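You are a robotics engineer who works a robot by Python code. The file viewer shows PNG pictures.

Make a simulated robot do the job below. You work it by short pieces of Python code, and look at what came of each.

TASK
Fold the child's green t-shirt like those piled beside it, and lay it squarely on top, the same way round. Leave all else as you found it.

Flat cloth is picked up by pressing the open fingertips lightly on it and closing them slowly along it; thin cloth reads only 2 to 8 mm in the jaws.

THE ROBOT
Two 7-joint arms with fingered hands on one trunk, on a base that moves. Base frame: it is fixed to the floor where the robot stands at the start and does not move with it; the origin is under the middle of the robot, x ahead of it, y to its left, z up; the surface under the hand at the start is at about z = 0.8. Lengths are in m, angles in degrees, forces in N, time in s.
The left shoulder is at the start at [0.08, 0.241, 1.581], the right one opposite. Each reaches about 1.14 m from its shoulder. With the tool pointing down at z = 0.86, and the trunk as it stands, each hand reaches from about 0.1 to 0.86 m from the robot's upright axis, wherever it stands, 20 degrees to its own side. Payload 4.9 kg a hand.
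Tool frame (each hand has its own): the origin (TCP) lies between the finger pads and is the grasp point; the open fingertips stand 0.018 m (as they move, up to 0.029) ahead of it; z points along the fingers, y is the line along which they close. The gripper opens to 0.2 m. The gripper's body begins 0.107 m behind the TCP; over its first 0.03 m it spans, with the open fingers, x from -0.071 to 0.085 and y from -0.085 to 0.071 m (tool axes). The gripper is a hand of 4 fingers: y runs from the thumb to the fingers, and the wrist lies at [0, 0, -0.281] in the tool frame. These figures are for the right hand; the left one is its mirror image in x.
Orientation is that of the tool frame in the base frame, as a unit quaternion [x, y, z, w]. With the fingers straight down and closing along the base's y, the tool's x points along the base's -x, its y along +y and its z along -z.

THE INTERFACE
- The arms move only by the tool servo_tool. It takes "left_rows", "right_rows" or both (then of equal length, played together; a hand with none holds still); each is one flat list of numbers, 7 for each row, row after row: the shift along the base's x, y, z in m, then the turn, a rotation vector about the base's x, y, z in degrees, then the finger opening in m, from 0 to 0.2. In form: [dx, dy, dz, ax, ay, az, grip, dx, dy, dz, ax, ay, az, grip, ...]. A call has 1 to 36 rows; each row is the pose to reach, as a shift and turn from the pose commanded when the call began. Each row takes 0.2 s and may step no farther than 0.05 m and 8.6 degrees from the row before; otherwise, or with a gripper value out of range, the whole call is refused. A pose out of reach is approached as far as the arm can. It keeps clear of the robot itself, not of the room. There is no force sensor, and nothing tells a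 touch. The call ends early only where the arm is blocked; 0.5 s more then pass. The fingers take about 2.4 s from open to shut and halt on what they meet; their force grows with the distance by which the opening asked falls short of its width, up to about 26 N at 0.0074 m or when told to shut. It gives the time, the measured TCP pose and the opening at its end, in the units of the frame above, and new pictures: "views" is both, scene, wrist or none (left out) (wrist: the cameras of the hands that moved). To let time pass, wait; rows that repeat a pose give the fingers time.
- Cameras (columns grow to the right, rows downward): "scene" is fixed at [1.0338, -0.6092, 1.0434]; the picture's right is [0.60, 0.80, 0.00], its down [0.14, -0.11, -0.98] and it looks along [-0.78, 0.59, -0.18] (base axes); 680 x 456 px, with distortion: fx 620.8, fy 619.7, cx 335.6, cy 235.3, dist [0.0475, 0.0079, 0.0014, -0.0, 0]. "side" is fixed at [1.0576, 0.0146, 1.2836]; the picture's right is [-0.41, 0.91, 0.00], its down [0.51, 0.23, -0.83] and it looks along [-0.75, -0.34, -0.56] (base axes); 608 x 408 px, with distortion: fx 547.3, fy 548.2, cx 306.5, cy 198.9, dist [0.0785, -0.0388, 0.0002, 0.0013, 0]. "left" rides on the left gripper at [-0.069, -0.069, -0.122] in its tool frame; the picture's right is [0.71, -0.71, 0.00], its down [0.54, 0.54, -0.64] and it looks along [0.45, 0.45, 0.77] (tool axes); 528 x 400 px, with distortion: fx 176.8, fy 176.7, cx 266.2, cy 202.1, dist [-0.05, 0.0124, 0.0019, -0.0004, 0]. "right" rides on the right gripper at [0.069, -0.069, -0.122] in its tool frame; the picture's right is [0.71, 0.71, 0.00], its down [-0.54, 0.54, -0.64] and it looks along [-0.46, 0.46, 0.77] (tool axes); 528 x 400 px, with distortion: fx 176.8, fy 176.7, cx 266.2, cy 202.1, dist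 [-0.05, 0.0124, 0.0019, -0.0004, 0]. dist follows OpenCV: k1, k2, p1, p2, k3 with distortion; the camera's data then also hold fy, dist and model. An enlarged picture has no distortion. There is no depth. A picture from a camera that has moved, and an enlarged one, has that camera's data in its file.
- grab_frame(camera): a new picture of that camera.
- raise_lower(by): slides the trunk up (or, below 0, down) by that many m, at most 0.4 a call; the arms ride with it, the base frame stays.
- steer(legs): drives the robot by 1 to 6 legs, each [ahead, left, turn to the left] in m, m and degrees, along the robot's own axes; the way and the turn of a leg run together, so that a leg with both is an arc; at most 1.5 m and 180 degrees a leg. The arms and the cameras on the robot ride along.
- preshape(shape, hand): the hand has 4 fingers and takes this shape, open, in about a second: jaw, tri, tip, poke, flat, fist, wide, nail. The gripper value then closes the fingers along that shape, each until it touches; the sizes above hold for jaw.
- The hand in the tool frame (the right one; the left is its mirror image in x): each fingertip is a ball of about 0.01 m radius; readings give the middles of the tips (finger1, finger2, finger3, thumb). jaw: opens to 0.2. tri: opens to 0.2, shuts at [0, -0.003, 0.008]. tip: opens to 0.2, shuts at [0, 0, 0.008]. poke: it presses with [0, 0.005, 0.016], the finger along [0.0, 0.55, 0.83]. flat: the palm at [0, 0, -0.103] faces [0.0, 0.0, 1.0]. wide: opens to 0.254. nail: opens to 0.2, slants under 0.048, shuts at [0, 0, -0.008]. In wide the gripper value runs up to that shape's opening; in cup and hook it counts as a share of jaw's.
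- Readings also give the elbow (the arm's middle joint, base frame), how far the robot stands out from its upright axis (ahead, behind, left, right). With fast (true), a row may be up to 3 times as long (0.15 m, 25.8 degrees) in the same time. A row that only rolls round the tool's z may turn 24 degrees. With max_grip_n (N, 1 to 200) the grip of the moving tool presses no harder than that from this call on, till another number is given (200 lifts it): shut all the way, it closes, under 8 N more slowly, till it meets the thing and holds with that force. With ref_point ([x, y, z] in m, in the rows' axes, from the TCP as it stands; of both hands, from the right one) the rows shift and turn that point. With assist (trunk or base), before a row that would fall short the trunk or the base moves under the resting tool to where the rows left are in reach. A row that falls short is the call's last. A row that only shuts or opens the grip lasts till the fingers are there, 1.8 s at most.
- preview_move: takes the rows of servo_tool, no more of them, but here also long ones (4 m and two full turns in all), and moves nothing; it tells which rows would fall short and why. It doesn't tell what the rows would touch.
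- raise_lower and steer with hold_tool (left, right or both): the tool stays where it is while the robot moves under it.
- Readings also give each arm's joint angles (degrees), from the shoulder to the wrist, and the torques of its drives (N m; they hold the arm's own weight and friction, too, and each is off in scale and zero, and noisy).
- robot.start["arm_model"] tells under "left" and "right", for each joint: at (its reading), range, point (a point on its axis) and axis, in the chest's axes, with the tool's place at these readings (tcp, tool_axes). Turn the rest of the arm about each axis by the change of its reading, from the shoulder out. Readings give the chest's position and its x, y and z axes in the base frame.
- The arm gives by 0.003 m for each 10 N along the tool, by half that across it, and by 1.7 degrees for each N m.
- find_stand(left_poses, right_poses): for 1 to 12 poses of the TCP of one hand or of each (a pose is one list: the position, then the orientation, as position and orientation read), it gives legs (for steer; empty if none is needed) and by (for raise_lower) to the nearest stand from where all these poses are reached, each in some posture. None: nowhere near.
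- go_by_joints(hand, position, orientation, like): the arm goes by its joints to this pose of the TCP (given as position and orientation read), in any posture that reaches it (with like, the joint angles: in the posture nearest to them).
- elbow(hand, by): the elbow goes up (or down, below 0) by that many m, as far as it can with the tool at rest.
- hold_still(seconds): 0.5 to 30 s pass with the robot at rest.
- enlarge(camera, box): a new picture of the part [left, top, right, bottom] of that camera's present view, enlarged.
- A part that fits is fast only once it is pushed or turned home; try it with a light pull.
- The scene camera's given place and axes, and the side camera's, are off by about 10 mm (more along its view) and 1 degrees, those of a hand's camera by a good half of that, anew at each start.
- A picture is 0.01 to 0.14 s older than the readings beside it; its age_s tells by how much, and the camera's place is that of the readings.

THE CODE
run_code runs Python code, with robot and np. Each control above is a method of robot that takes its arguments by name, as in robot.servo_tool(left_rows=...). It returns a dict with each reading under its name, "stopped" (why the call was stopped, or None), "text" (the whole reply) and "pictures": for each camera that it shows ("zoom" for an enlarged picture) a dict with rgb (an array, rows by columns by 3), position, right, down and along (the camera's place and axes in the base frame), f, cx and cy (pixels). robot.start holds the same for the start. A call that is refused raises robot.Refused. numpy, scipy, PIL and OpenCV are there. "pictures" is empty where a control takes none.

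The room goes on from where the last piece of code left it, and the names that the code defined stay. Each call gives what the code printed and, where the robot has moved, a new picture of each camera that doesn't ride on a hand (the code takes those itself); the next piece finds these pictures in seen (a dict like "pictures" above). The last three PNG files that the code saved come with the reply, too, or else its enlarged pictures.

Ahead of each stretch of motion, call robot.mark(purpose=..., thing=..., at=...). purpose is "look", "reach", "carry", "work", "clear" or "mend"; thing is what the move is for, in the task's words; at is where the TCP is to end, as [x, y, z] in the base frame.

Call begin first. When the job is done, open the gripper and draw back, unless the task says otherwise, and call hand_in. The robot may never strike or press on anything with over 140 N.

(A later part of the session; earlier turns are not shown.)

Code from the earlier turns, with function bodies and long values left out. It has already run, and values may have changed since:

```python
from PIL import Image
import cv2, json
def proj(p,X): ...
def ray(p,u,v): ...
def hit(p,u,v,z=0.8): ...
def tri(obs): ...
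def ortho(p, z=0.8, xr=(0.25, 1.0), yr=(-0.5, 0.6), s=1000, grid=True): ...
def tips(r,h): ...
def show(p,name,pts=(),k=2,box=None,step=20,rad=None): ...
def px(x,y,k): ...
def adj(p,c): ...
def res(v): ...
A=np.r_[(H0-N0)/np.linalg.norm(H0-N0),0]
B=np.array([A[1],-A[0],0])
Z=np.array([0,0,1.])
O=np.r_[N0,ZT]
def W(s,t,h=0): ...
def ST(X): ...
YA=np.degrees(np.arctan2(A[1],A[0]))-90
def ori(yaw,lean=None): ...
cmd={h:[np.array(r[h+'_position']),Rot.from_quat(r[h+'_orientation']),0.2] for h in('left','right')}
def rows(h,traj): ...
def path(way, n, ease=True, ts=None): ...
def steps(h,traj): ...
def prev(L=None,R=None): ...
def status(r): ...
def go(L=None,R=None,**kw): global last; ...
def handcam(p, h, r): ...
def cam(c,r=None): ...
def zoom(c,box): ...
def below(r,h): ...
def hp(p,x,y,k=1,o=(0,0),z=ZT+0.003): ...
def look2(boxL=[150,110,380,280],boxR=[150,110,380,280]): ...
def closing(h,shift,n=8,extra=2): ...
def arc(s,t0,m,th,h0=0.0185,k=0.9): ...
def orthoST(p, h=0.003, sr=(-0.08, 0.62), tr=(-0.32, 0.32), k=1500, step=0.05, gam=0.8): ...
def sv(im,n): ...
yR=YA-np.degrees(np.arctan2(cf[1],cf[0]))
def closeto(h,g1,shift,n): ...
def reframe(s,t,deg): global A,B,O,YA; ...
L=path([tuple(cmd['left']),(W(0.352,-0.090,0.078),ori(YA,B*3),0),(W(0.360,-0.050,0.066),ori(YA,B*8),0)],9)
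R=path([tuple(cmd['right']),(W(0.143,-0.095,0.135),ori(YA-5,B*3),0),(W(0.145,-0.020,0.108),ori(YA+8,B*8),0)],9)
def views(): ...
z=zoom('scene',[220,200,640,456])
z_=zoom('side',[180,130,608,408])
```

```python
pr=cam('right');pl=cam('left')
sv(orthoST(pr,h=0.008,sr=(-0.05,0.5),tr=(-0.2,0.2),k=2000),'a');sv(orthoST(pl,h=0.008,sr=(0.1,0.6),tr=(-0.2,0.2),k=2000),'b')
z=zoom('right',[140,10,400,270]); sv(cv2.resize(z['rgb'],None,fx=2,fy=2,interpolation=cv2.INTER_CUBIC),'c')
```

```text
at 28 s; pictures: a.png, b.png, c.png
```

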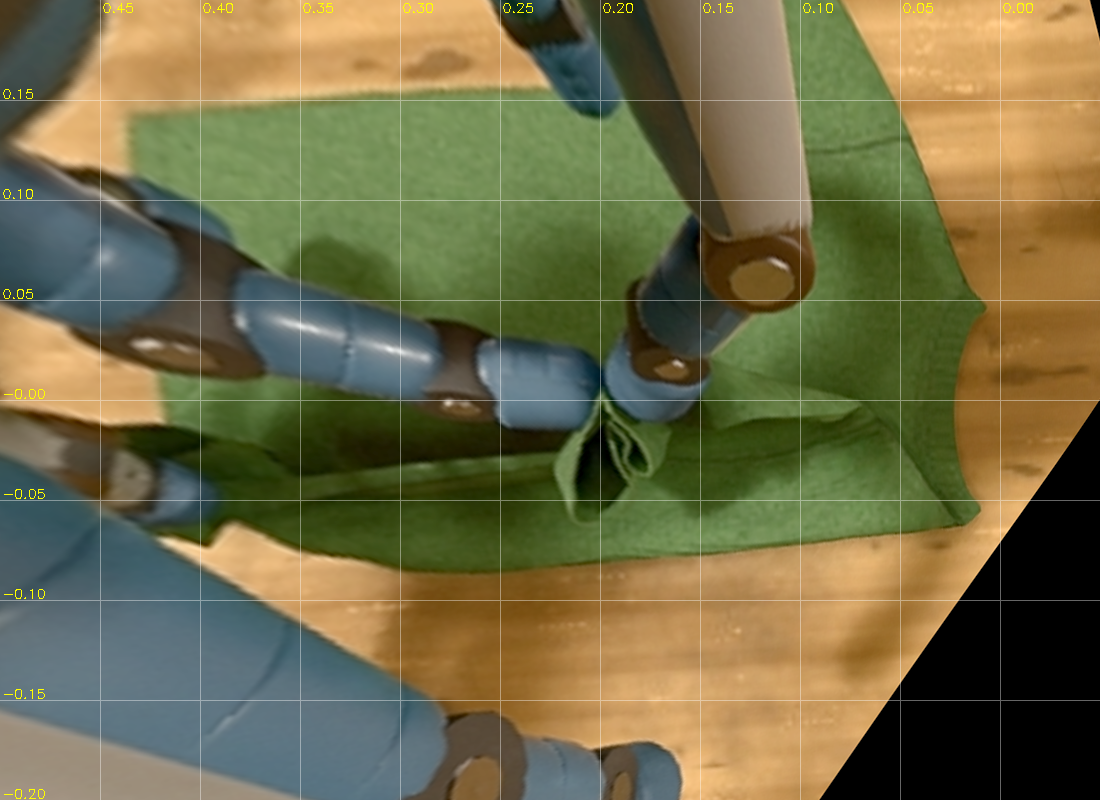

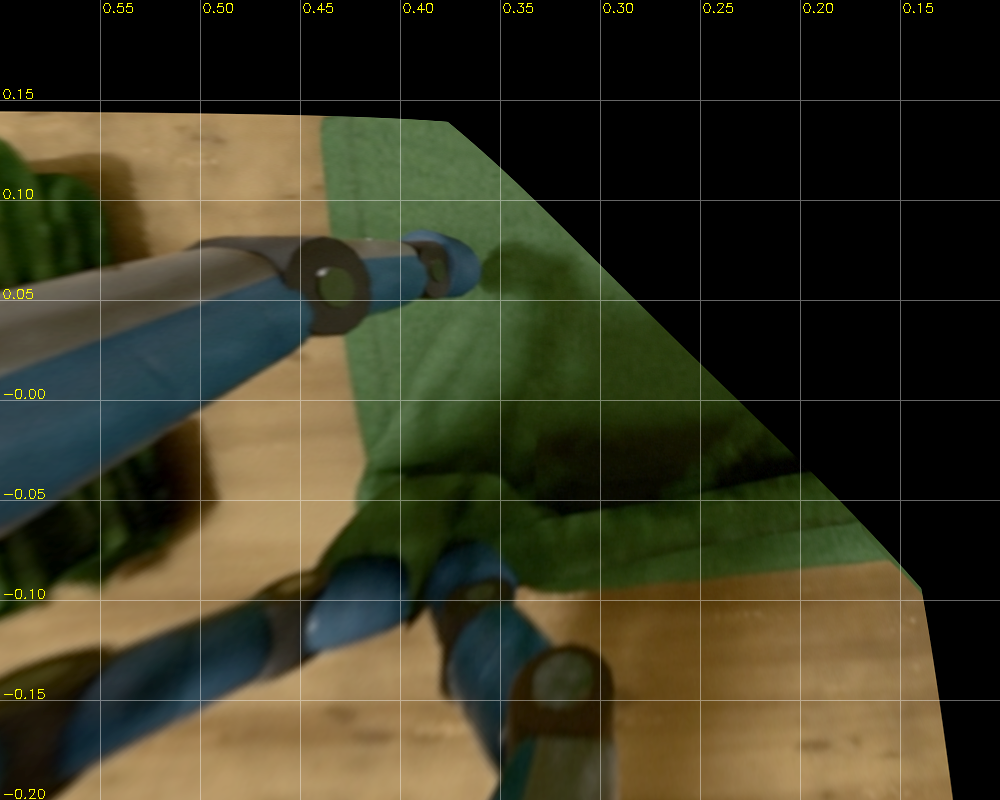

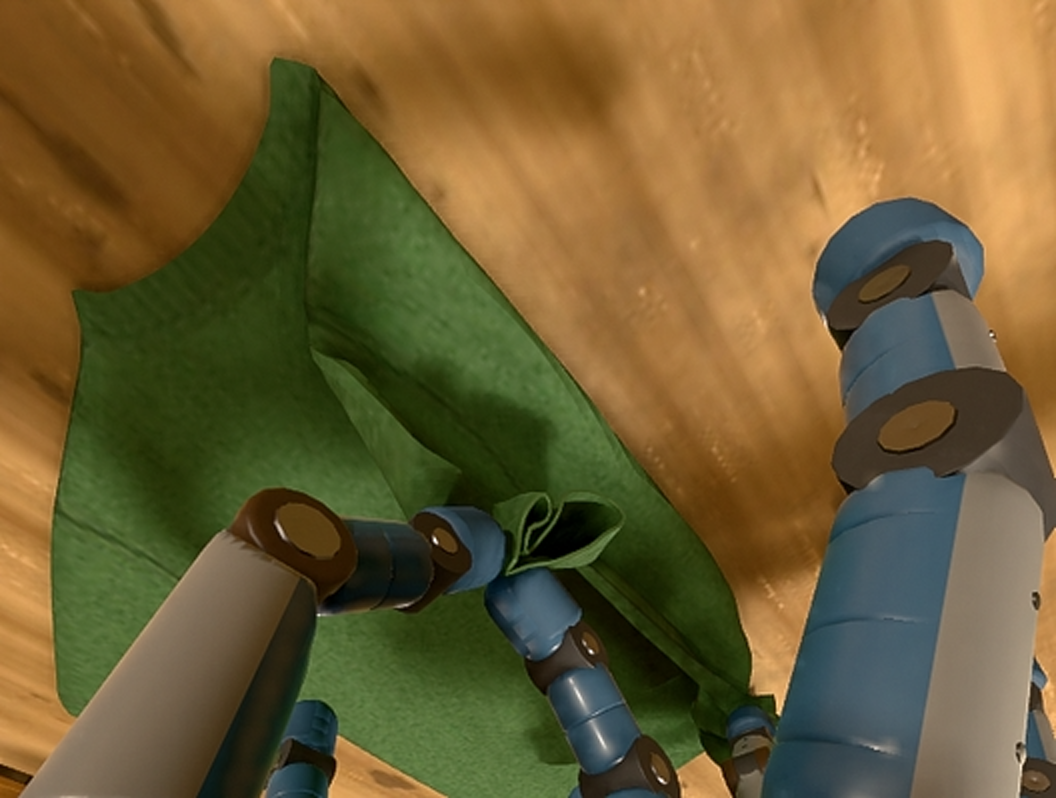

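```python
robot.mark(purpose='mend',thing='lay the near side of the green t-shirt back to set the fold line',at=W(0.138,-0.18,0.062).round(3).tolist())
L=path([tuple(cmd['left']),(W(0.354,-0.095,0.068),ori(YA,B*3),0),(W(0.349,-0.135,0.050),ori(YA),0),(W(0.348,-0.148,0.038),ori(YA),0)],12,ts=[0,4,8,11])
R=path([tuple(cmd['right']),(W(0.142,-0.09,0.125),ori(YA-5,B*3),0),(W(0.138,-0.165,0.088),ori(YA-12),0),(W(0.137,-0.188,0.060),ori(YA-15),0)],12,ts=[0,4,8,11])
print(steps('left',L),steps('right',R))
r=go(L,R)
views()
sv(orthoST(cam('right'),h=0.004,sr=(-0.05,0.5),tr=(-0.25,0.2),k=2000),'a')
```

```text
(np.float64(0.0139), np.float64(1.3)) (np.float64(0.0269), np.float64(3.6))
t 30.5 stopped None
left [0.4877 0.0203 0.8353] st [ 0.3463 -0.1483  0.0357] err [-0.6 -1.6 -2.3] ang 0.2 gap 0.0203
  tips [[-0.1155, 0.0, 0.0061], [0.0004, 0.0078, 0.002], [0.1149, 0.0001, 0.0063], [-0.0003, -0.012, 0.0044]] tipz [0.0294 0.0337 0.0296 0.0313]
  q [-24.1, 0.7, -4.3, 92.6, 0.1, -93.1, 107.5] tq [-1.47, 15.6, -0.25, 10.4, 0.23, -0.74, -0.01] elb [0.1228, 0.219, 1.1346]
right [ 0.4085 -0.1795  0.8587] st [ 0.1352 -0.1884  0.0591] err [-0.7 -1.7 -0.9] ang 0.3 gap 0.0211
  tips [[0.1159, 0.0008, 0.0066], [-0.0003, 0.0064, 0.0013], [-0.1163, 0.0001, 0.006], [-0.0002, -0.0112, 0.0028]] tipz [0.0522 0.0578 0.0534 0.0563]
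  q [-0.3, -16.2, -8.1, 111.7, -2.6, -95.3, -56.4] tq [-1.13, 7.69, 0.53, 15.93, 0.0, -0.15, -0.01] elb [-0.0038, -0.2356, 1.1402]
at 31 s; pictures: scene, side, hands.png, a.png
```

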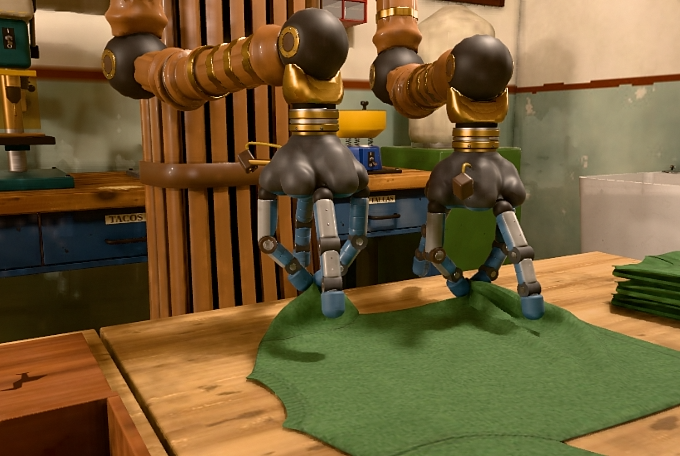

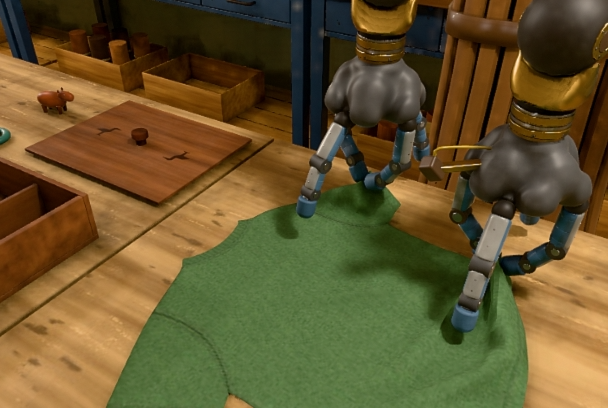

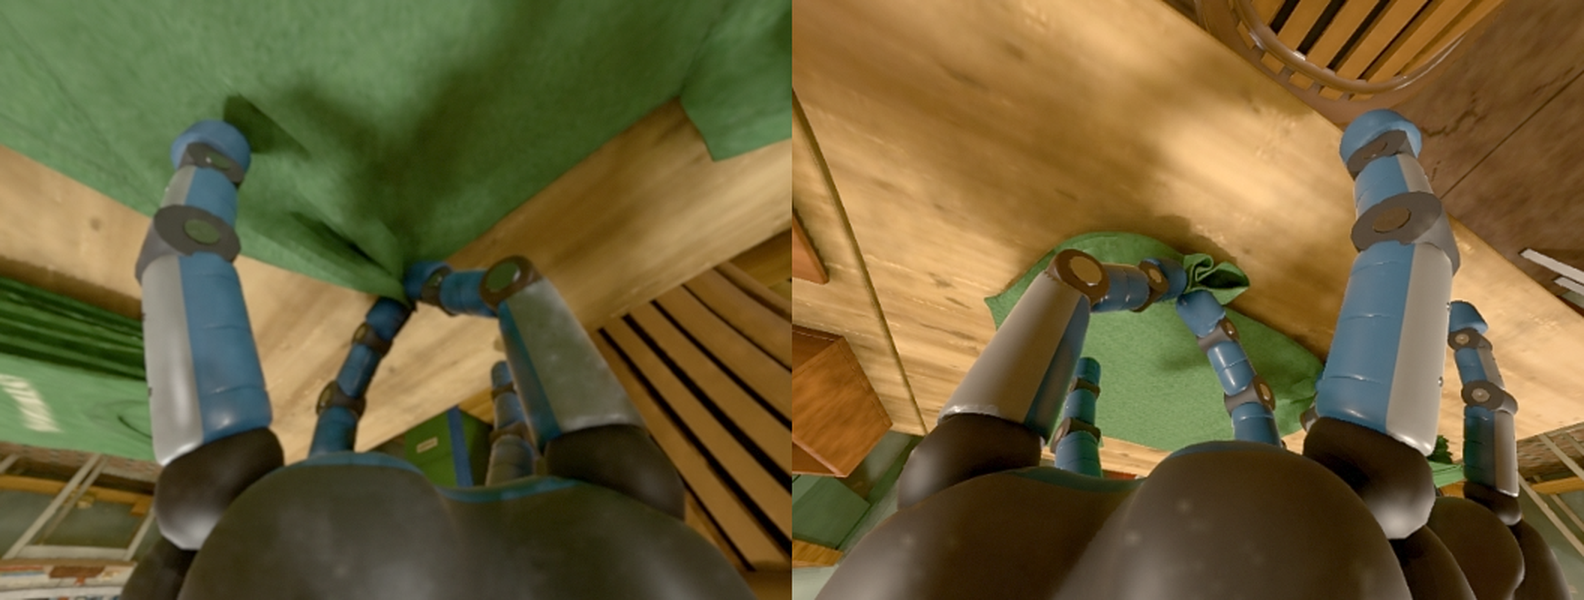

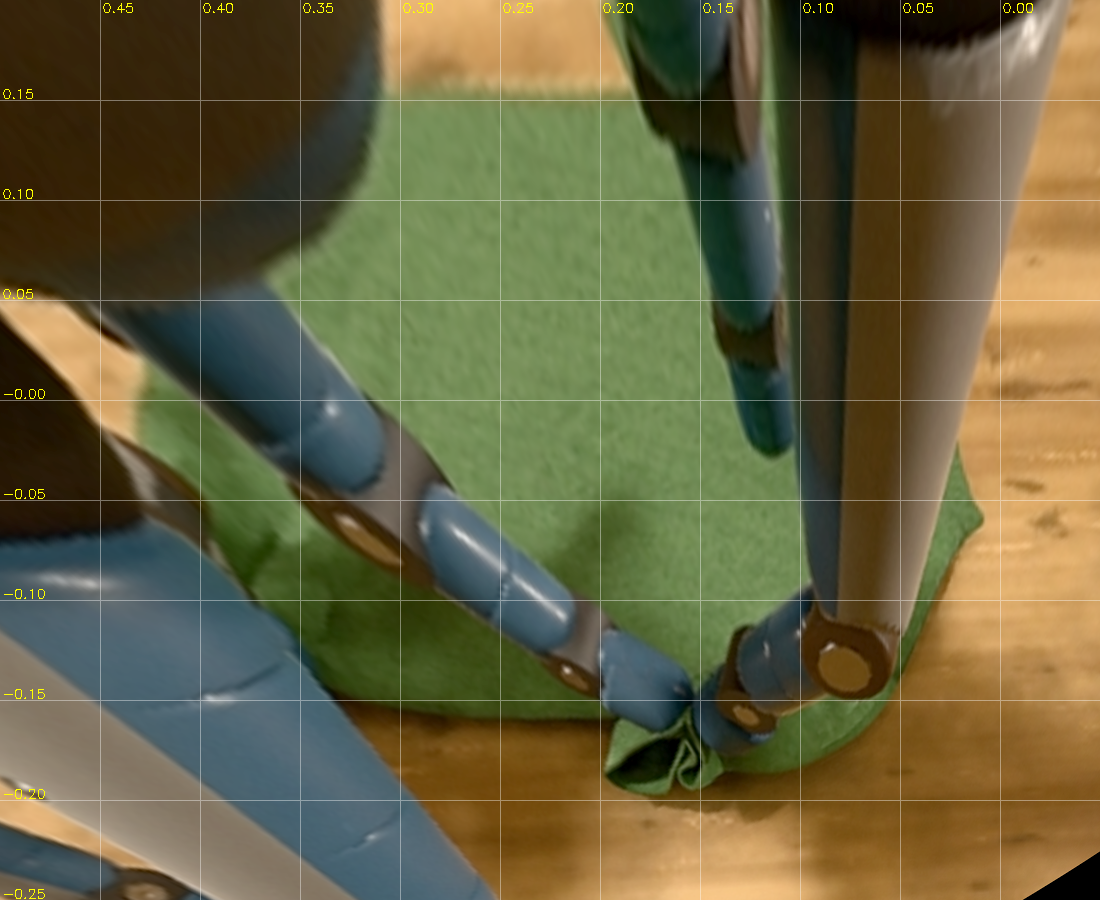

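```python
robot.mark(purpose='work',thing='fold the near side of the green t-shirt in',at=W(0.143,0.02,0.045).round(3).tolist())
L=path([tuple(cmd['left']),(W(0.362,-0.130,0.050),ori(YA),0),(W(0.376,-0.095,0.056),ori(YA,B*3),0),(W(0.383,-0.058,0.050),ori(YA,B*5),0)],12,ts=[0,2.5,6,11])
R=path([tuple(cmd['right']),(W(0.137,-0.155,0.078),ori(YA-12),0),(W(0.139,-0.095,0.085),ori(YA-4,B*4),0),(W(0.141,-0.015,0.068),ori(YA+8,B*10),0)],12,ts=[0,2.5,6,11])
print(steps('left',L),steps('right',R))
r=go(L,R)
views()
sv(orthoST(cam('right'),h=0.008,sr=(-0.05,0.5),tr=(-0.2,0.2),k=2000),'a')
z=zoom('scene',[220,200,640,456]); z_=zoom('side',[180,130,608,408])
sv(np.hstack([z['rgb'][:408],z_['rgb'][:408]]),'b')
```

```text
(np.float64(0.0129), np.float64(1.0)) (np.float64(0.0204), np.float64(3.0))
t 33.5 stopped None
left [0.5838 0.0384 0.8474] st [ 0.3822 -0.0573  0.0478] err [ 0.5 -0.9 -2.2] ang 0.3 gap 0.0203
  tips [[-0.1155, 0.0, 0.0061], [0.0004, 0.0078, 0.002], [0.1149, 0.0001, 0.0063], [-0.0003, -0.012, 0.0044]] tipz [0.0322 0.0458 0.051  0.0434]
  q [-20.4, 13.9, -1.5, 78.1, 1.3, -96.5, 101.0] tq [-1.31, 21.9, -0.14, 10.62, 0.03, -0.77, 0.08] elb [0.2192, 0.19, 1.158]
right [ 0.5788 -0.2052  0.8655] st [ 0.1421 -0.0163  0.0659] err [-1.1  1.3 -2.1] ang 0.3 gap 0.0211
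  tips [[0.1159, 0.0008, 0.0066], [-0.0003, 0.0064, 0.0013], [-0.1163, 0.0001, 0.006], [-0.0002, -0.0112, 0.0028]] tipz [0.0798 0.0647 0.0395 0.0629]
  q [1.2, 11.4, -4.9, 83.3, 3.5, -104.3, -82.8] tq [-0.23, 23.0, 2.17, 15.36, -0.02, -0.52, 0.05] elb [0.2082, -0.236, 1.1515]
at 33 s; pictures: scene, side, hands.png, a.png, b.png
```

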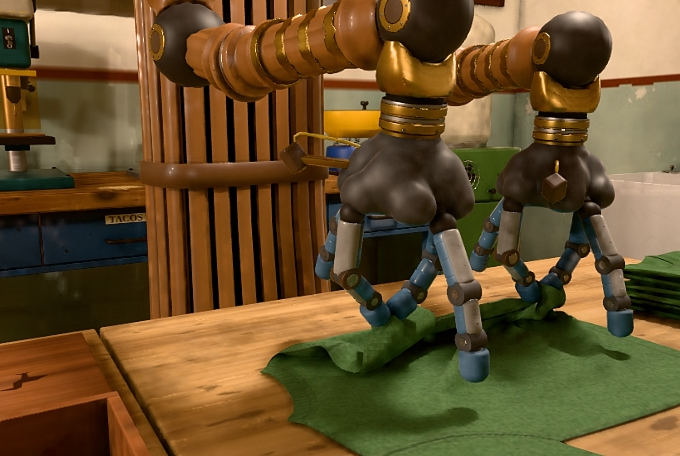

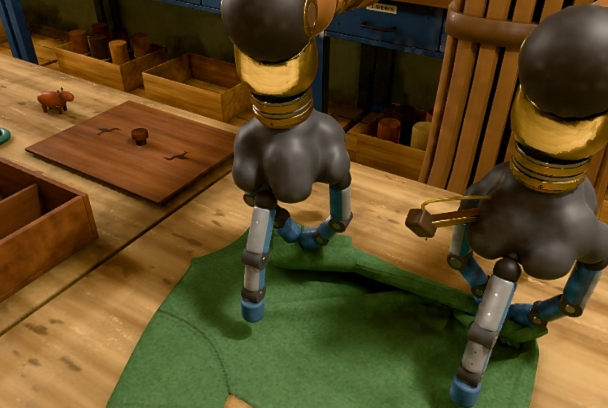

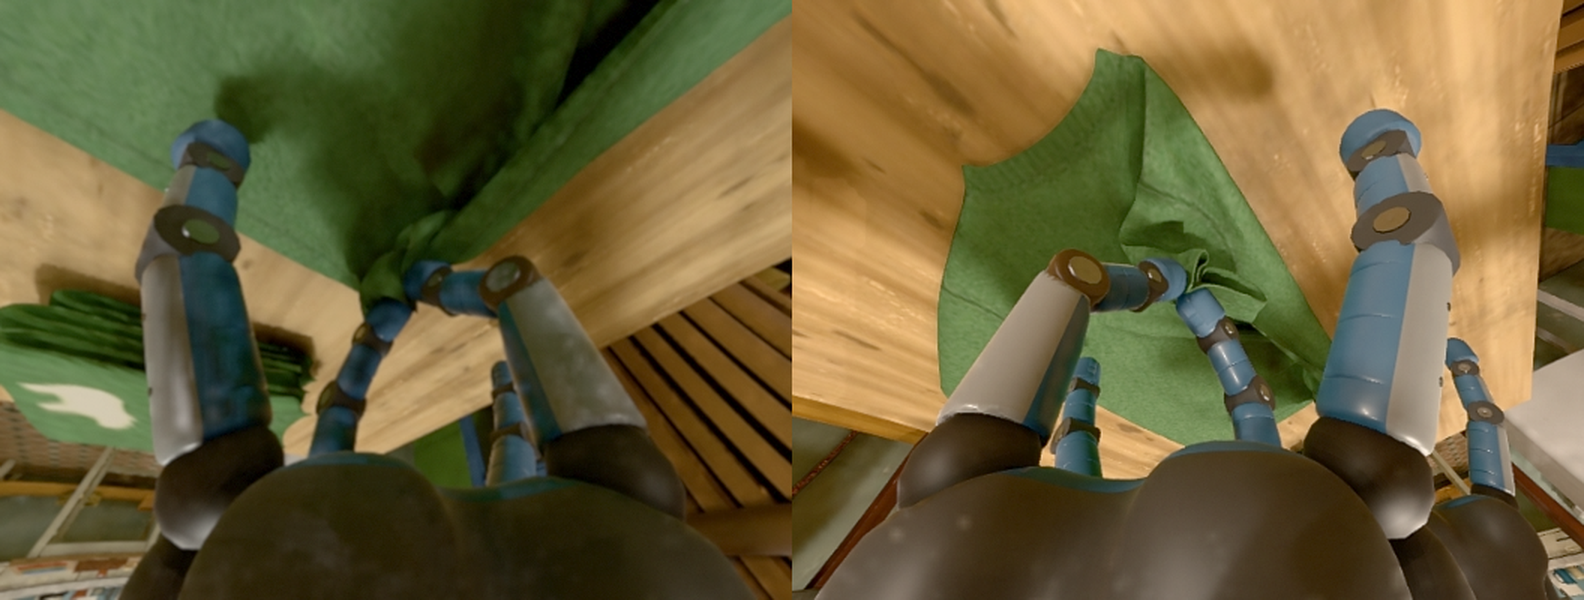

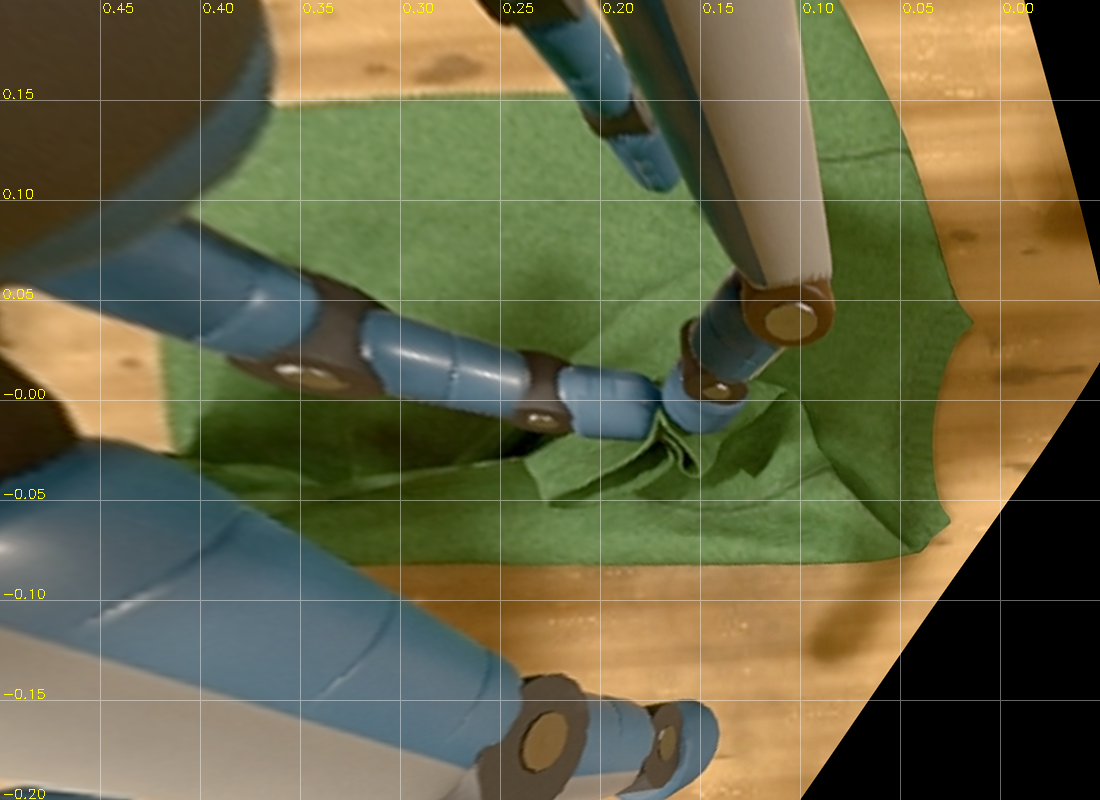

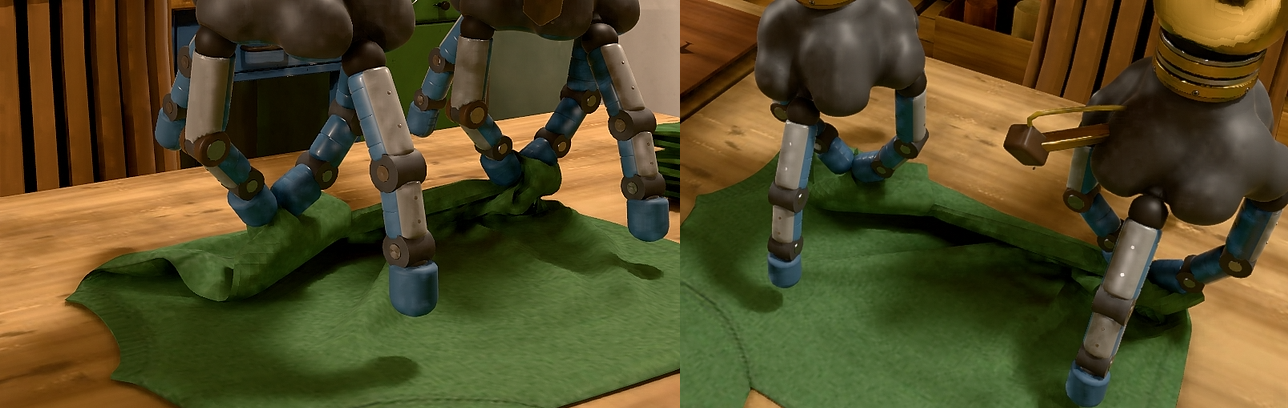

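```python
L=path([tuple(cmd['left']),(W(0.388,-0.058,0.050),ori(YA,B*5),0.04),(W(0.393,-0.060,0.058),ori(YA,B*5),0.07)],8,ease=False,ts=[0,4,8])
R=path([tuple(cmd['right']),(W(0.136,0.012,0.066),ori(YA+12,B*11),0),(W(0.132,0.036,0.054),ori(YA+15,B*11),0)],8)
r=go(L,R)
views()
sv(orthoST(cam('right'),h=0.008,sr=(-0.05,0.5),tr=(-0.2,0.2),k=2000),'a')
z=zoom('scene',[220,200,640,456]); z_=zoom('side',[180,130,608,408])
sv(np.hstack([z['rgb'][:408],z_['rgb'][:408]]),'b')
```

```text
t 35.7 stopped None
left [0.5841 0.049  0.8544] st [ 0.3927 -0.0591  0.0548] err [ 0.9 -0.5 -3.2] ang 0.3 gap 0.0695
  tips [[-0.146, -0.0002, -0.0134], [-0.0003, 0.0446, 0.008], [0.1452, 0.0009, -0.0128], [0.0009, -0.0441, 0.0077]] tipz [0.0562 0.0467 0.0795 0.0473]
  q [-19.6, 13.2, -1.1, 80.0, 1.1, -97.7, 99.9] tq [-1.63, 22.57, -0.37, 9.99, 0.17, -0.85, 0.03] elb [0.217, 0.1914, 1.1525]
right [ 0.6291 -0.2247  0.8492] st [0.1324 0.0368 0.0496] err [ 0.8  0.3 -4.4] ang 0.3 gap 0.0202
  tips [[0.1159, 0.0008, 0.0066], [-0.0003, 0.0064, 0.0013], [-0.1163, 0.0001, 0.006], [-0.0002, -0.0112, 0.0028]] tipz [0.0644 0.0486 0.0224 0.0463]
  q [3.1, 19.0, -5.4, 71.0, 3.9, -100.4, -92.0] tq [0.3, 26.12, 1.91, 15.8, 0.0, -0.5, 0.03] elb [0.2673, -0.2487, 1.1736]
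at 37 s; pictures: scene, side, hands.png, a.png, b.png
```

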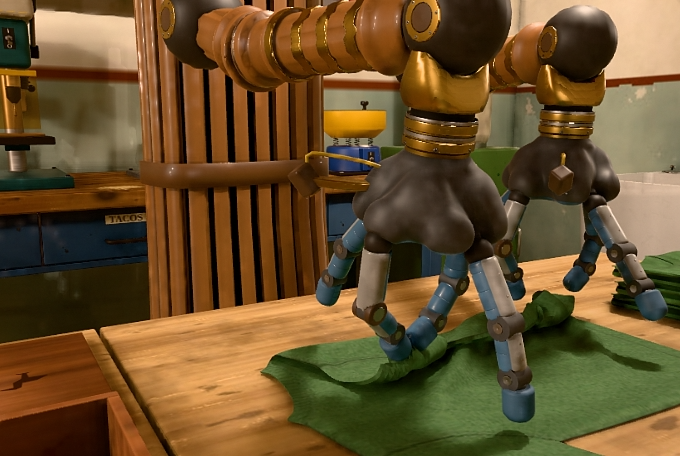

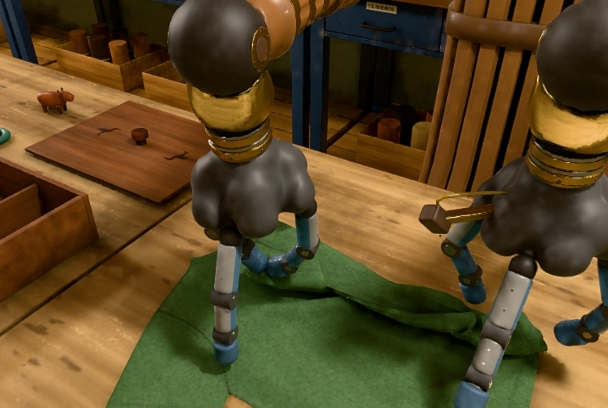

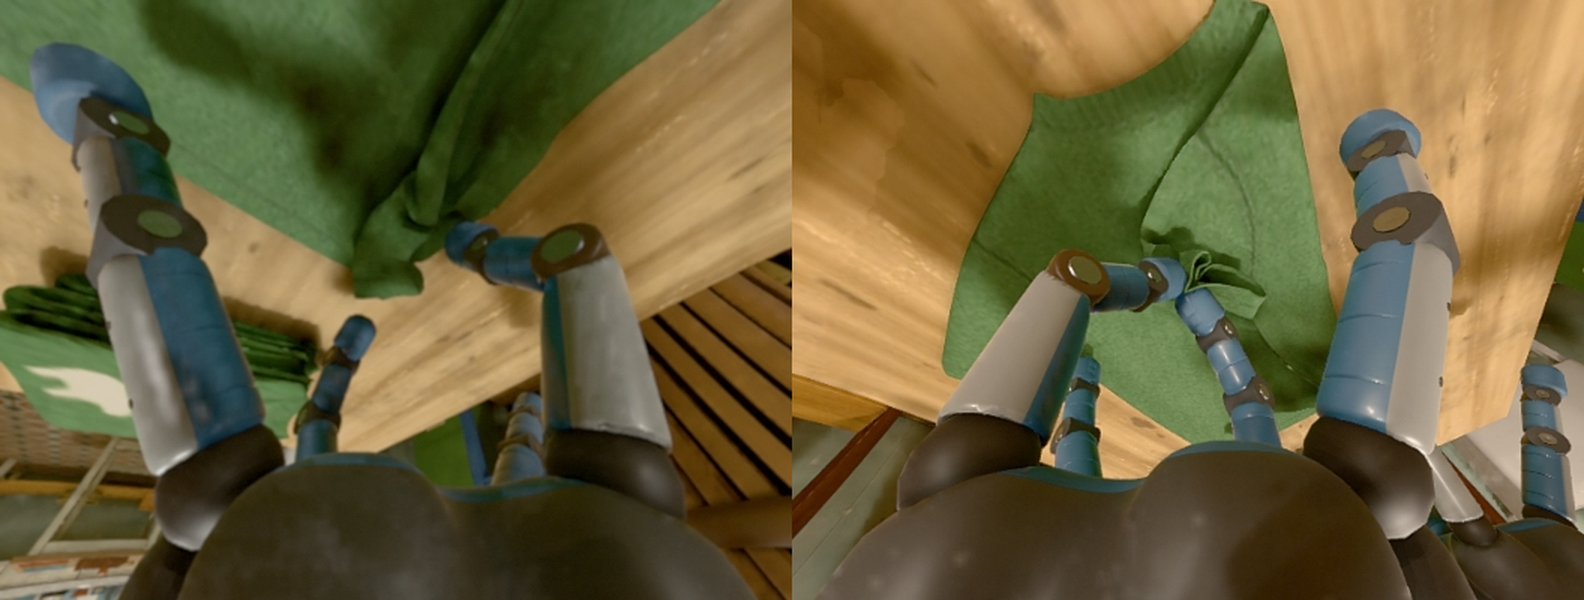

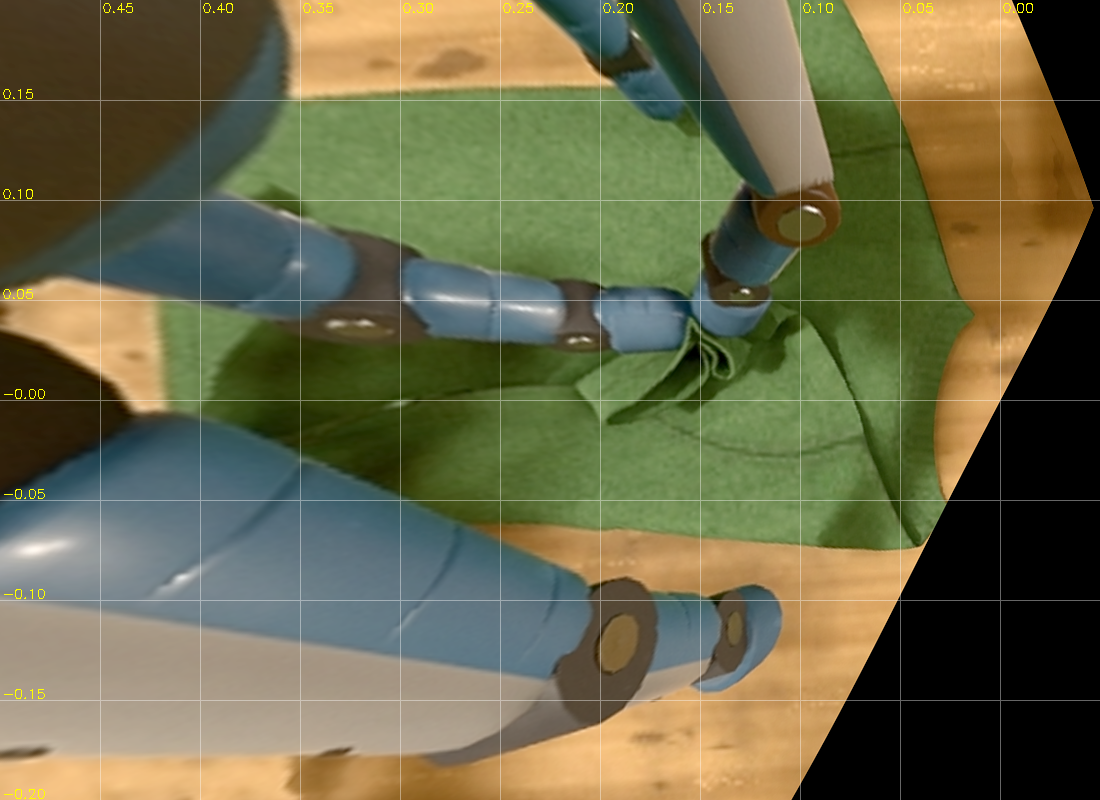

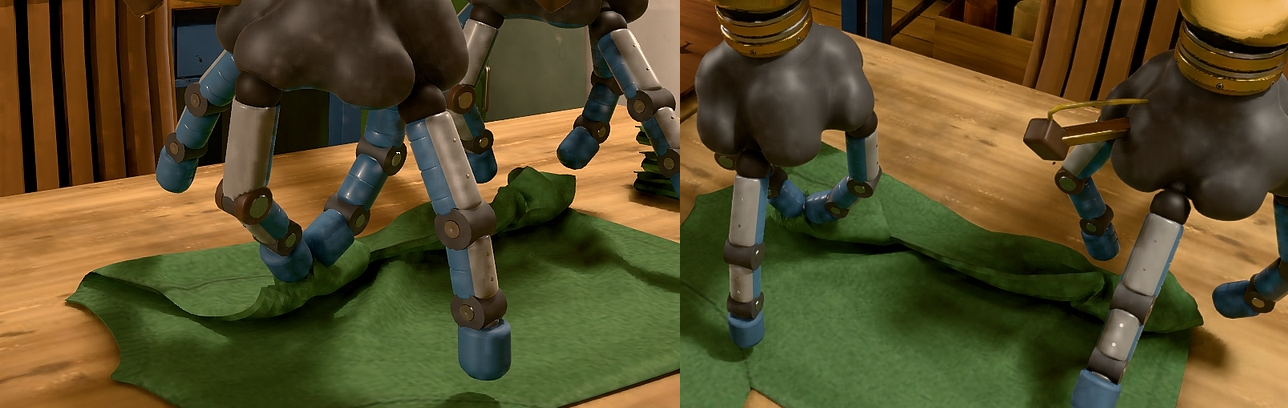

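```python
zl=zoom('left',[200,100,330,215]); zc=zoom('scene',[490,265,600,345]); zd=zoom('side',[470,290,570,370])
def up(z,k=2,g=0.6): return cv2.resize((255*(z['rgb']/255.)**g).astype('u1'),None,fx=k,fy=k,interpolation=cv2.INTER_CUBIC)
sv(up(zl),'a');sv(up(zc),'b');sv(up(zd),'c')
```

```text
at 37 s; pictures: a.png, b.png, c.png
```

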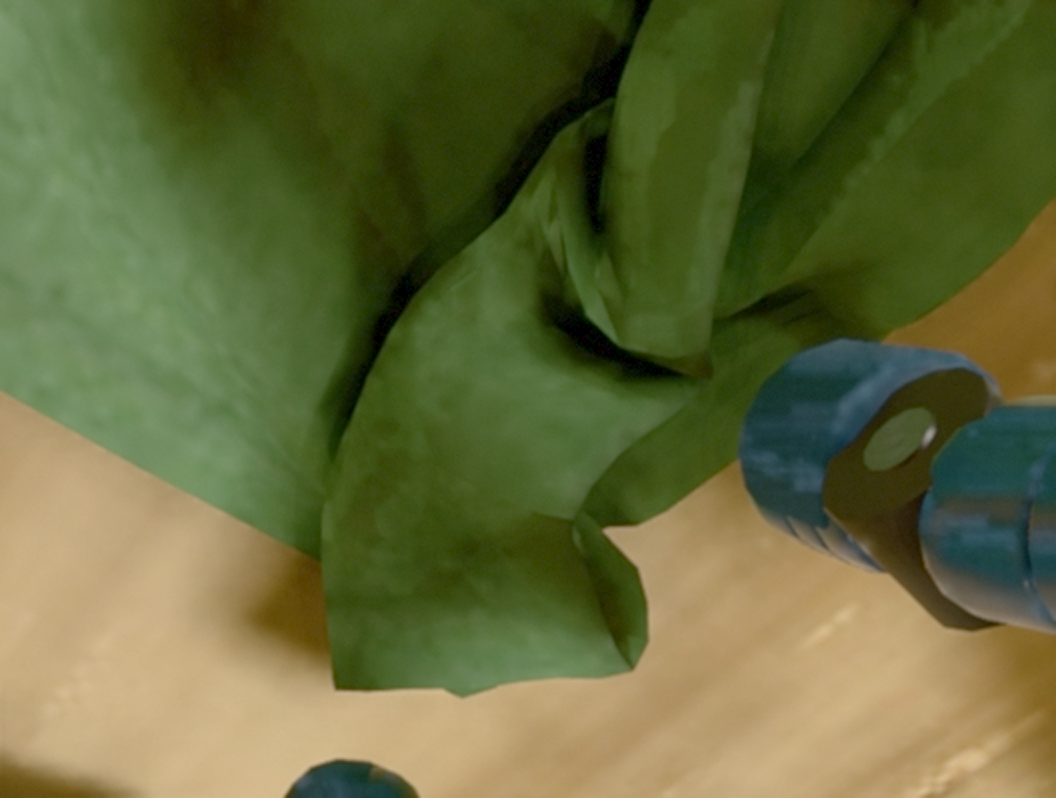

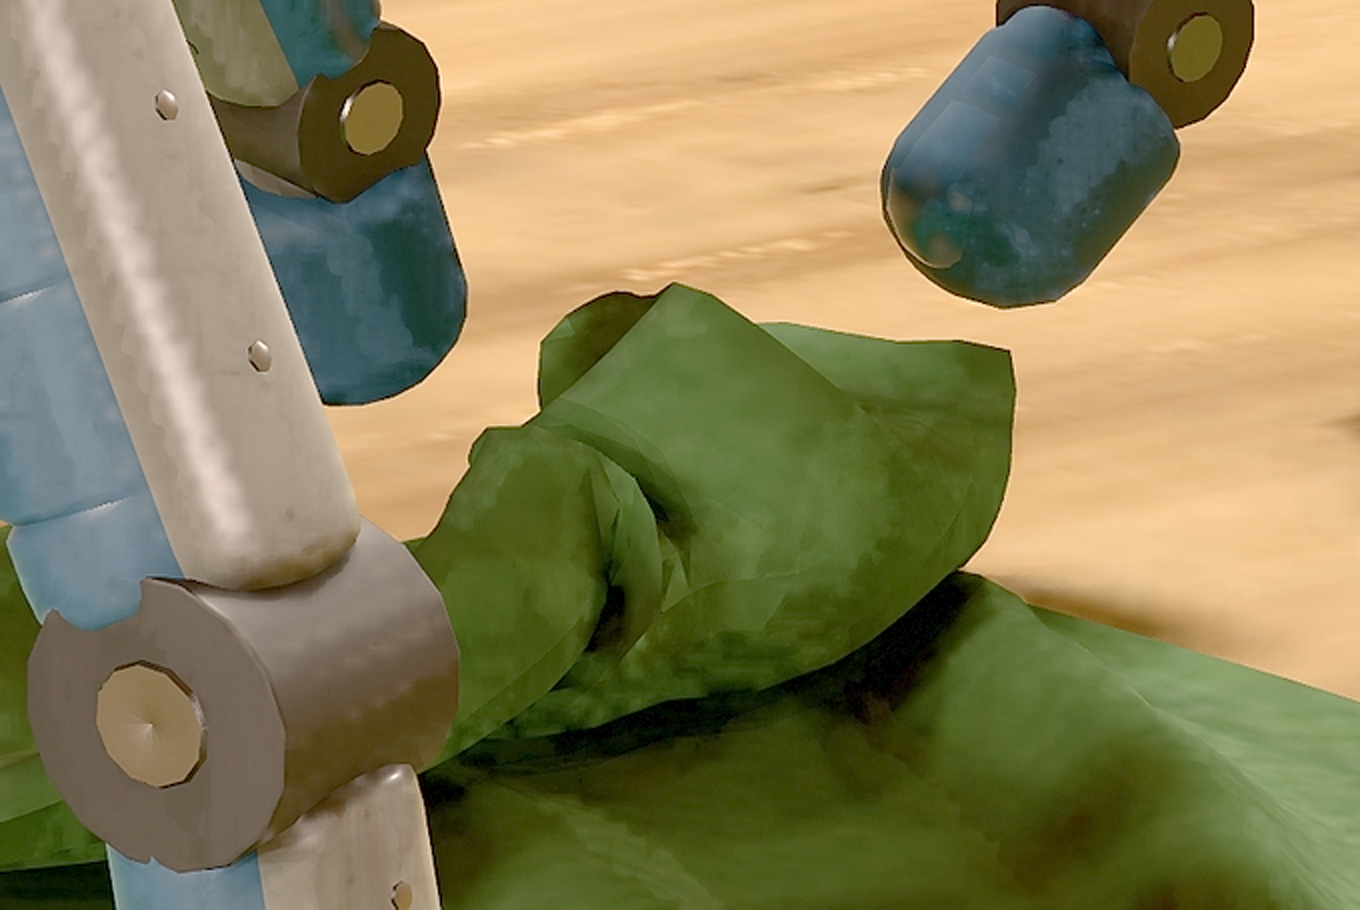

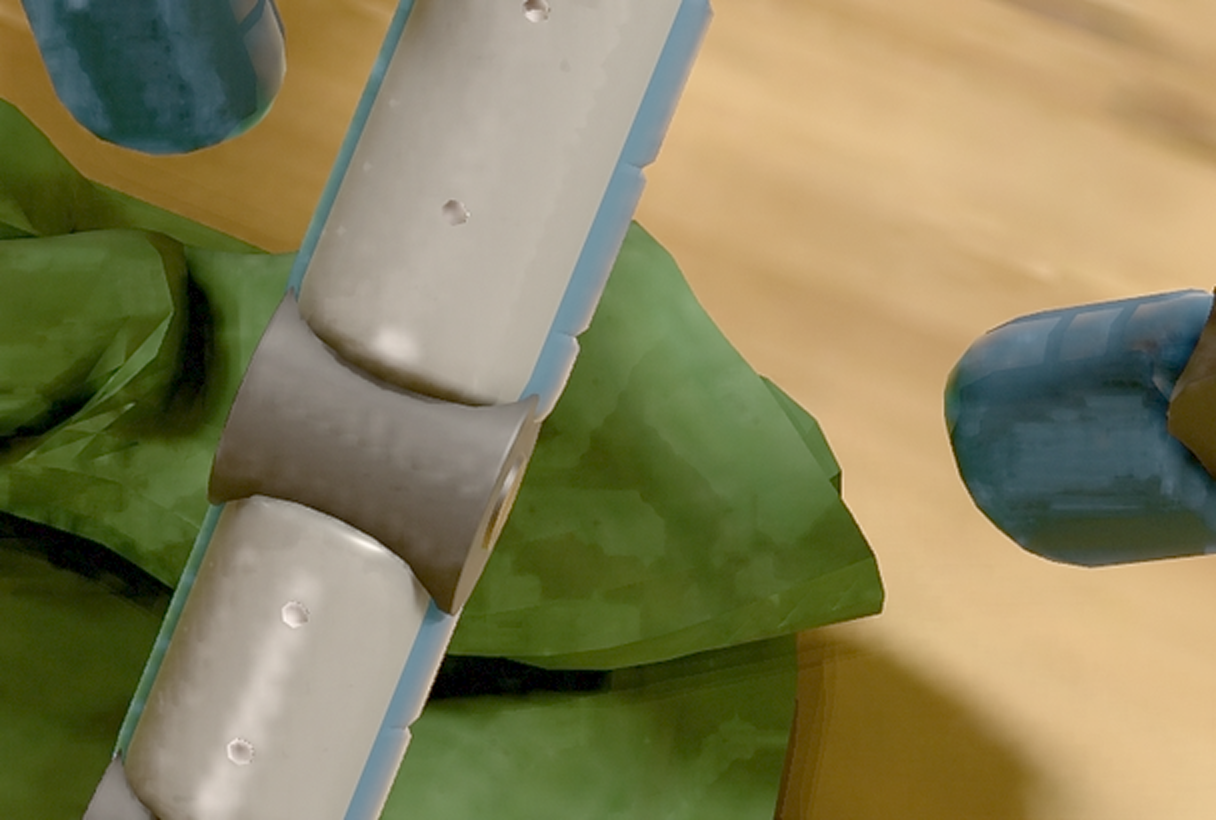

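```python
def T3(*obs):
    X,e=tri([(p,*px(x,y,2)) for p,x,y in obs]); return ST(X).round(4),e
print('P2',T3((zl,336,689),(zc,1010,351),(zd,884,612)))
print('P1 l+d',T3((zl,632,671),(zd,635,221)))
for c in [(765,323),(675,283),(620,292),(545,340)]:
    for l in [(632,671),(573,520),(648,620),(710,376),(463,696)]:
        X,e=T3((zl,*l),(zc,*c))
        if e[0]<0.002: print(c,l,X,e)
print('edge kink',T3((zl,710,376),(zc,485,428),(zd,180,245)))
sv(orthoST(cam('left'),h=0.006,sr=(0.15,0.55),tr=(-0.15,0.15),k=2500),'a')
```

```text
P2 (array([ 0.4302, -0.0465,  0.0314]), [0.0013, 0.0023, 0.0033])
P1 l+d (array([ 0.3945, -0.0758,  0.0362]), [0.0001, 0.0001])
(675, 283) (573, 520) [ 0.376  -0.0434  0.0487] [0.0007, 0.0007]
(620, 292) (632, 671) [ 0.3941 -0.0724  0.0388] [0.0017, 0.0017]
(545, 340) (632, 671) [ 0.3974 -0.0824  0.0293] [0.0014, 0.0014]
(545, 340) (648, 620) [ 0.3874 -0.0732  0.0332] [0.0007, 0.0007]
(545, 340) (710, 376) [ 0.3538 -0.041   0.0462] [0.0007, 0.0007]
edge kink (array([ 0.3556, -0.0485,  0.0335]), [0.0007, 0.001, 0.001])
at 37 s; pictures: a.png
```

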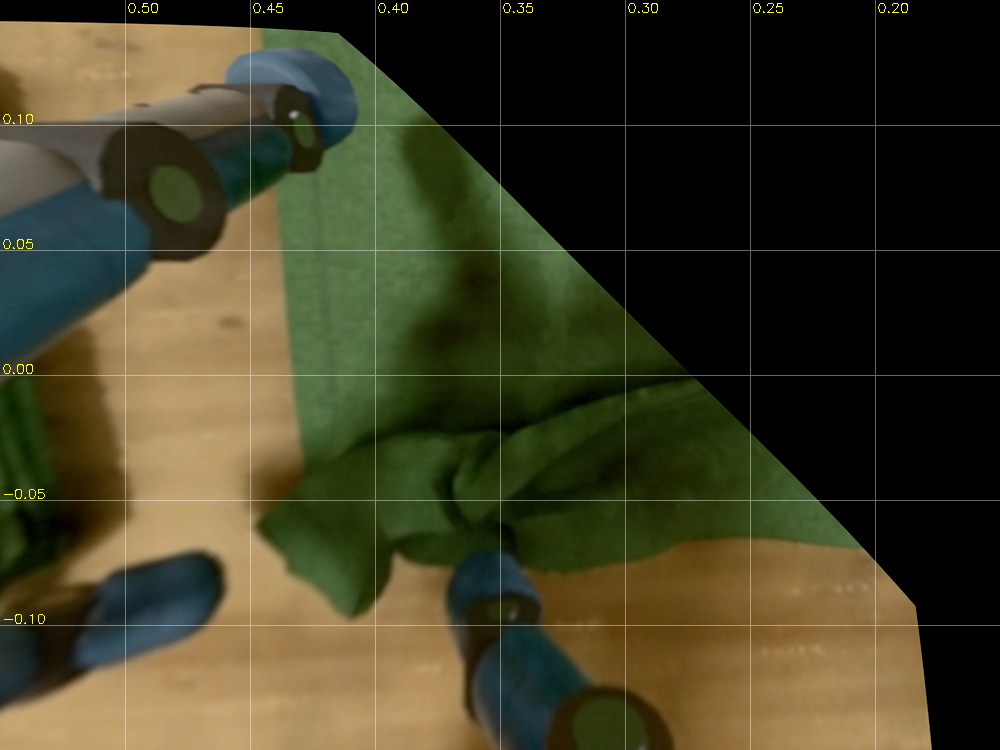

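```python
def at(c,Q): return np.asarray(c)-0.008*Q.apply([0,0,1])
u=0.5*A+0.866*B
QG=ori(YA-60,-u*45); cG=W(0.401,-0.058,0.039)
print('pile corner',ST([0.588,0.172,0.8]),ST([0.5788,0.2064,0.85]),ST([0.785,0.183,0.85]))
L=path([tuple(cmd['left']),(W(0.392,-0.068,0.082),ori(YA-18,-u*8),0.06),(at(cG-0.034*u+0.025*Z,ori(YA-50,-u*34)),ori(YA-50,-u*34),0.04),(at(cG-0.026*u,QG),QG,0.036)],14,ts=[0,4,10,14])
print(steps('left',L)); prev(L)
```

```text
pile corner [ 5.14228496e-01 -7.84309228e-02  4.00000000e-04] [ 0.54627475 -0.09395631  0.0504    ] [0.56220112 0.11295515 0.0504    ]
(np.float64(0.0075), np.float64(8.5))
every row is in reach
left fingertips at the last pose, as now bent (base frame): [[0.596, -0.095, 0.852], [0.592, 0.058, 0.869], [0.501, 0.18, 0.851], [0.533, 0.037, 0.806]]
at 37 s; pictures: scene, side
```

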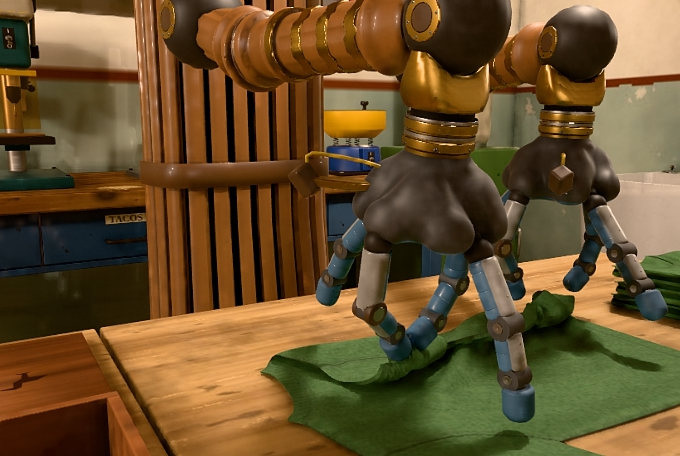

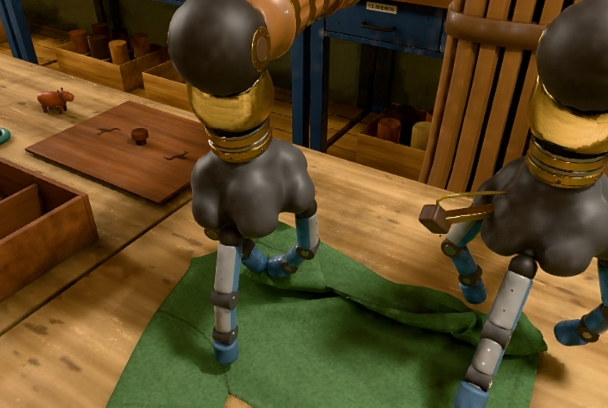

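```python
robot.mark(purpose='mend',thing='take the hem corner of the green t-shirt by its raised edge',at=at(cG,QG).round(3).tolist())
r=go(L)
print([ST(t).round(4) for t in tips(r,'left')])
zl=zoom('left',[190,130,340,260]); zc=zoom('scene',[470,255,600,345]); zd=zoom('side',[450,270,570,370])
sv(up(zl),'a');sv(np.hstack([up(zc,1)[:408],up(zd,1)[:408]]),'b')
```

```text
t 40.5 stopped None
left [0.5571 0.0455 0.8432] st [ 0.3842 -0.0849  0.0436] err [ 0.3 -1.1 -1.1] ang 0.4 gap 0.0353
  tips [[-0.146, -0.0002, -0.0134], [0.0004, 0.027, 0.0078], [0.1438, 0.0001, -0.0111], [0.0, -0.0276, 0.0083]] tipz [0.053  0.0572 0.0515 0.0182]
  q [-27.9, -8.0, -12.1, 91.0, -44.3, -63.5, 71.9] tq [-1.07, 11.13, -0.53, 10.81, -0.99, -0.32, 0.01] elb [0.0589, 0.2416, 1.1347]
right [ 0.629  -0.2243  0.8493] st [0.1328 0.0366 0.0497] err [ 0.7  0.7 -4.3] ang 0.3 gap 0.0201
  tips [[0.1159, 0.0008, 0.0066], [-0.0003, 0.0064, 0.0013], [-0.1163, 0.0001, 0.006], [-0.0002, -0.0112, 0.0028]] tipz [0.0645 0.0487 0.0225 0.0464]
  q [3.0, 19.1, -5.4, 70.7, 3.9, -100.3, -92.0] tq [-0.17, 27.63, 1.97, 15.48, 0.05, -0.53, -0.05] elb [0.2673, -0.2487, 1.1736]
[array([ 0.2525, -0.0211,  0.053 ]), array([ 0.3967, -0.0637,  0.0572]), array([ 0.5053, -0.1628,  0.0515]), array([ 0.3774, -0.0968,  0.0182])]
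at 41 s; pictures: scene, side, a.png, b.png
```

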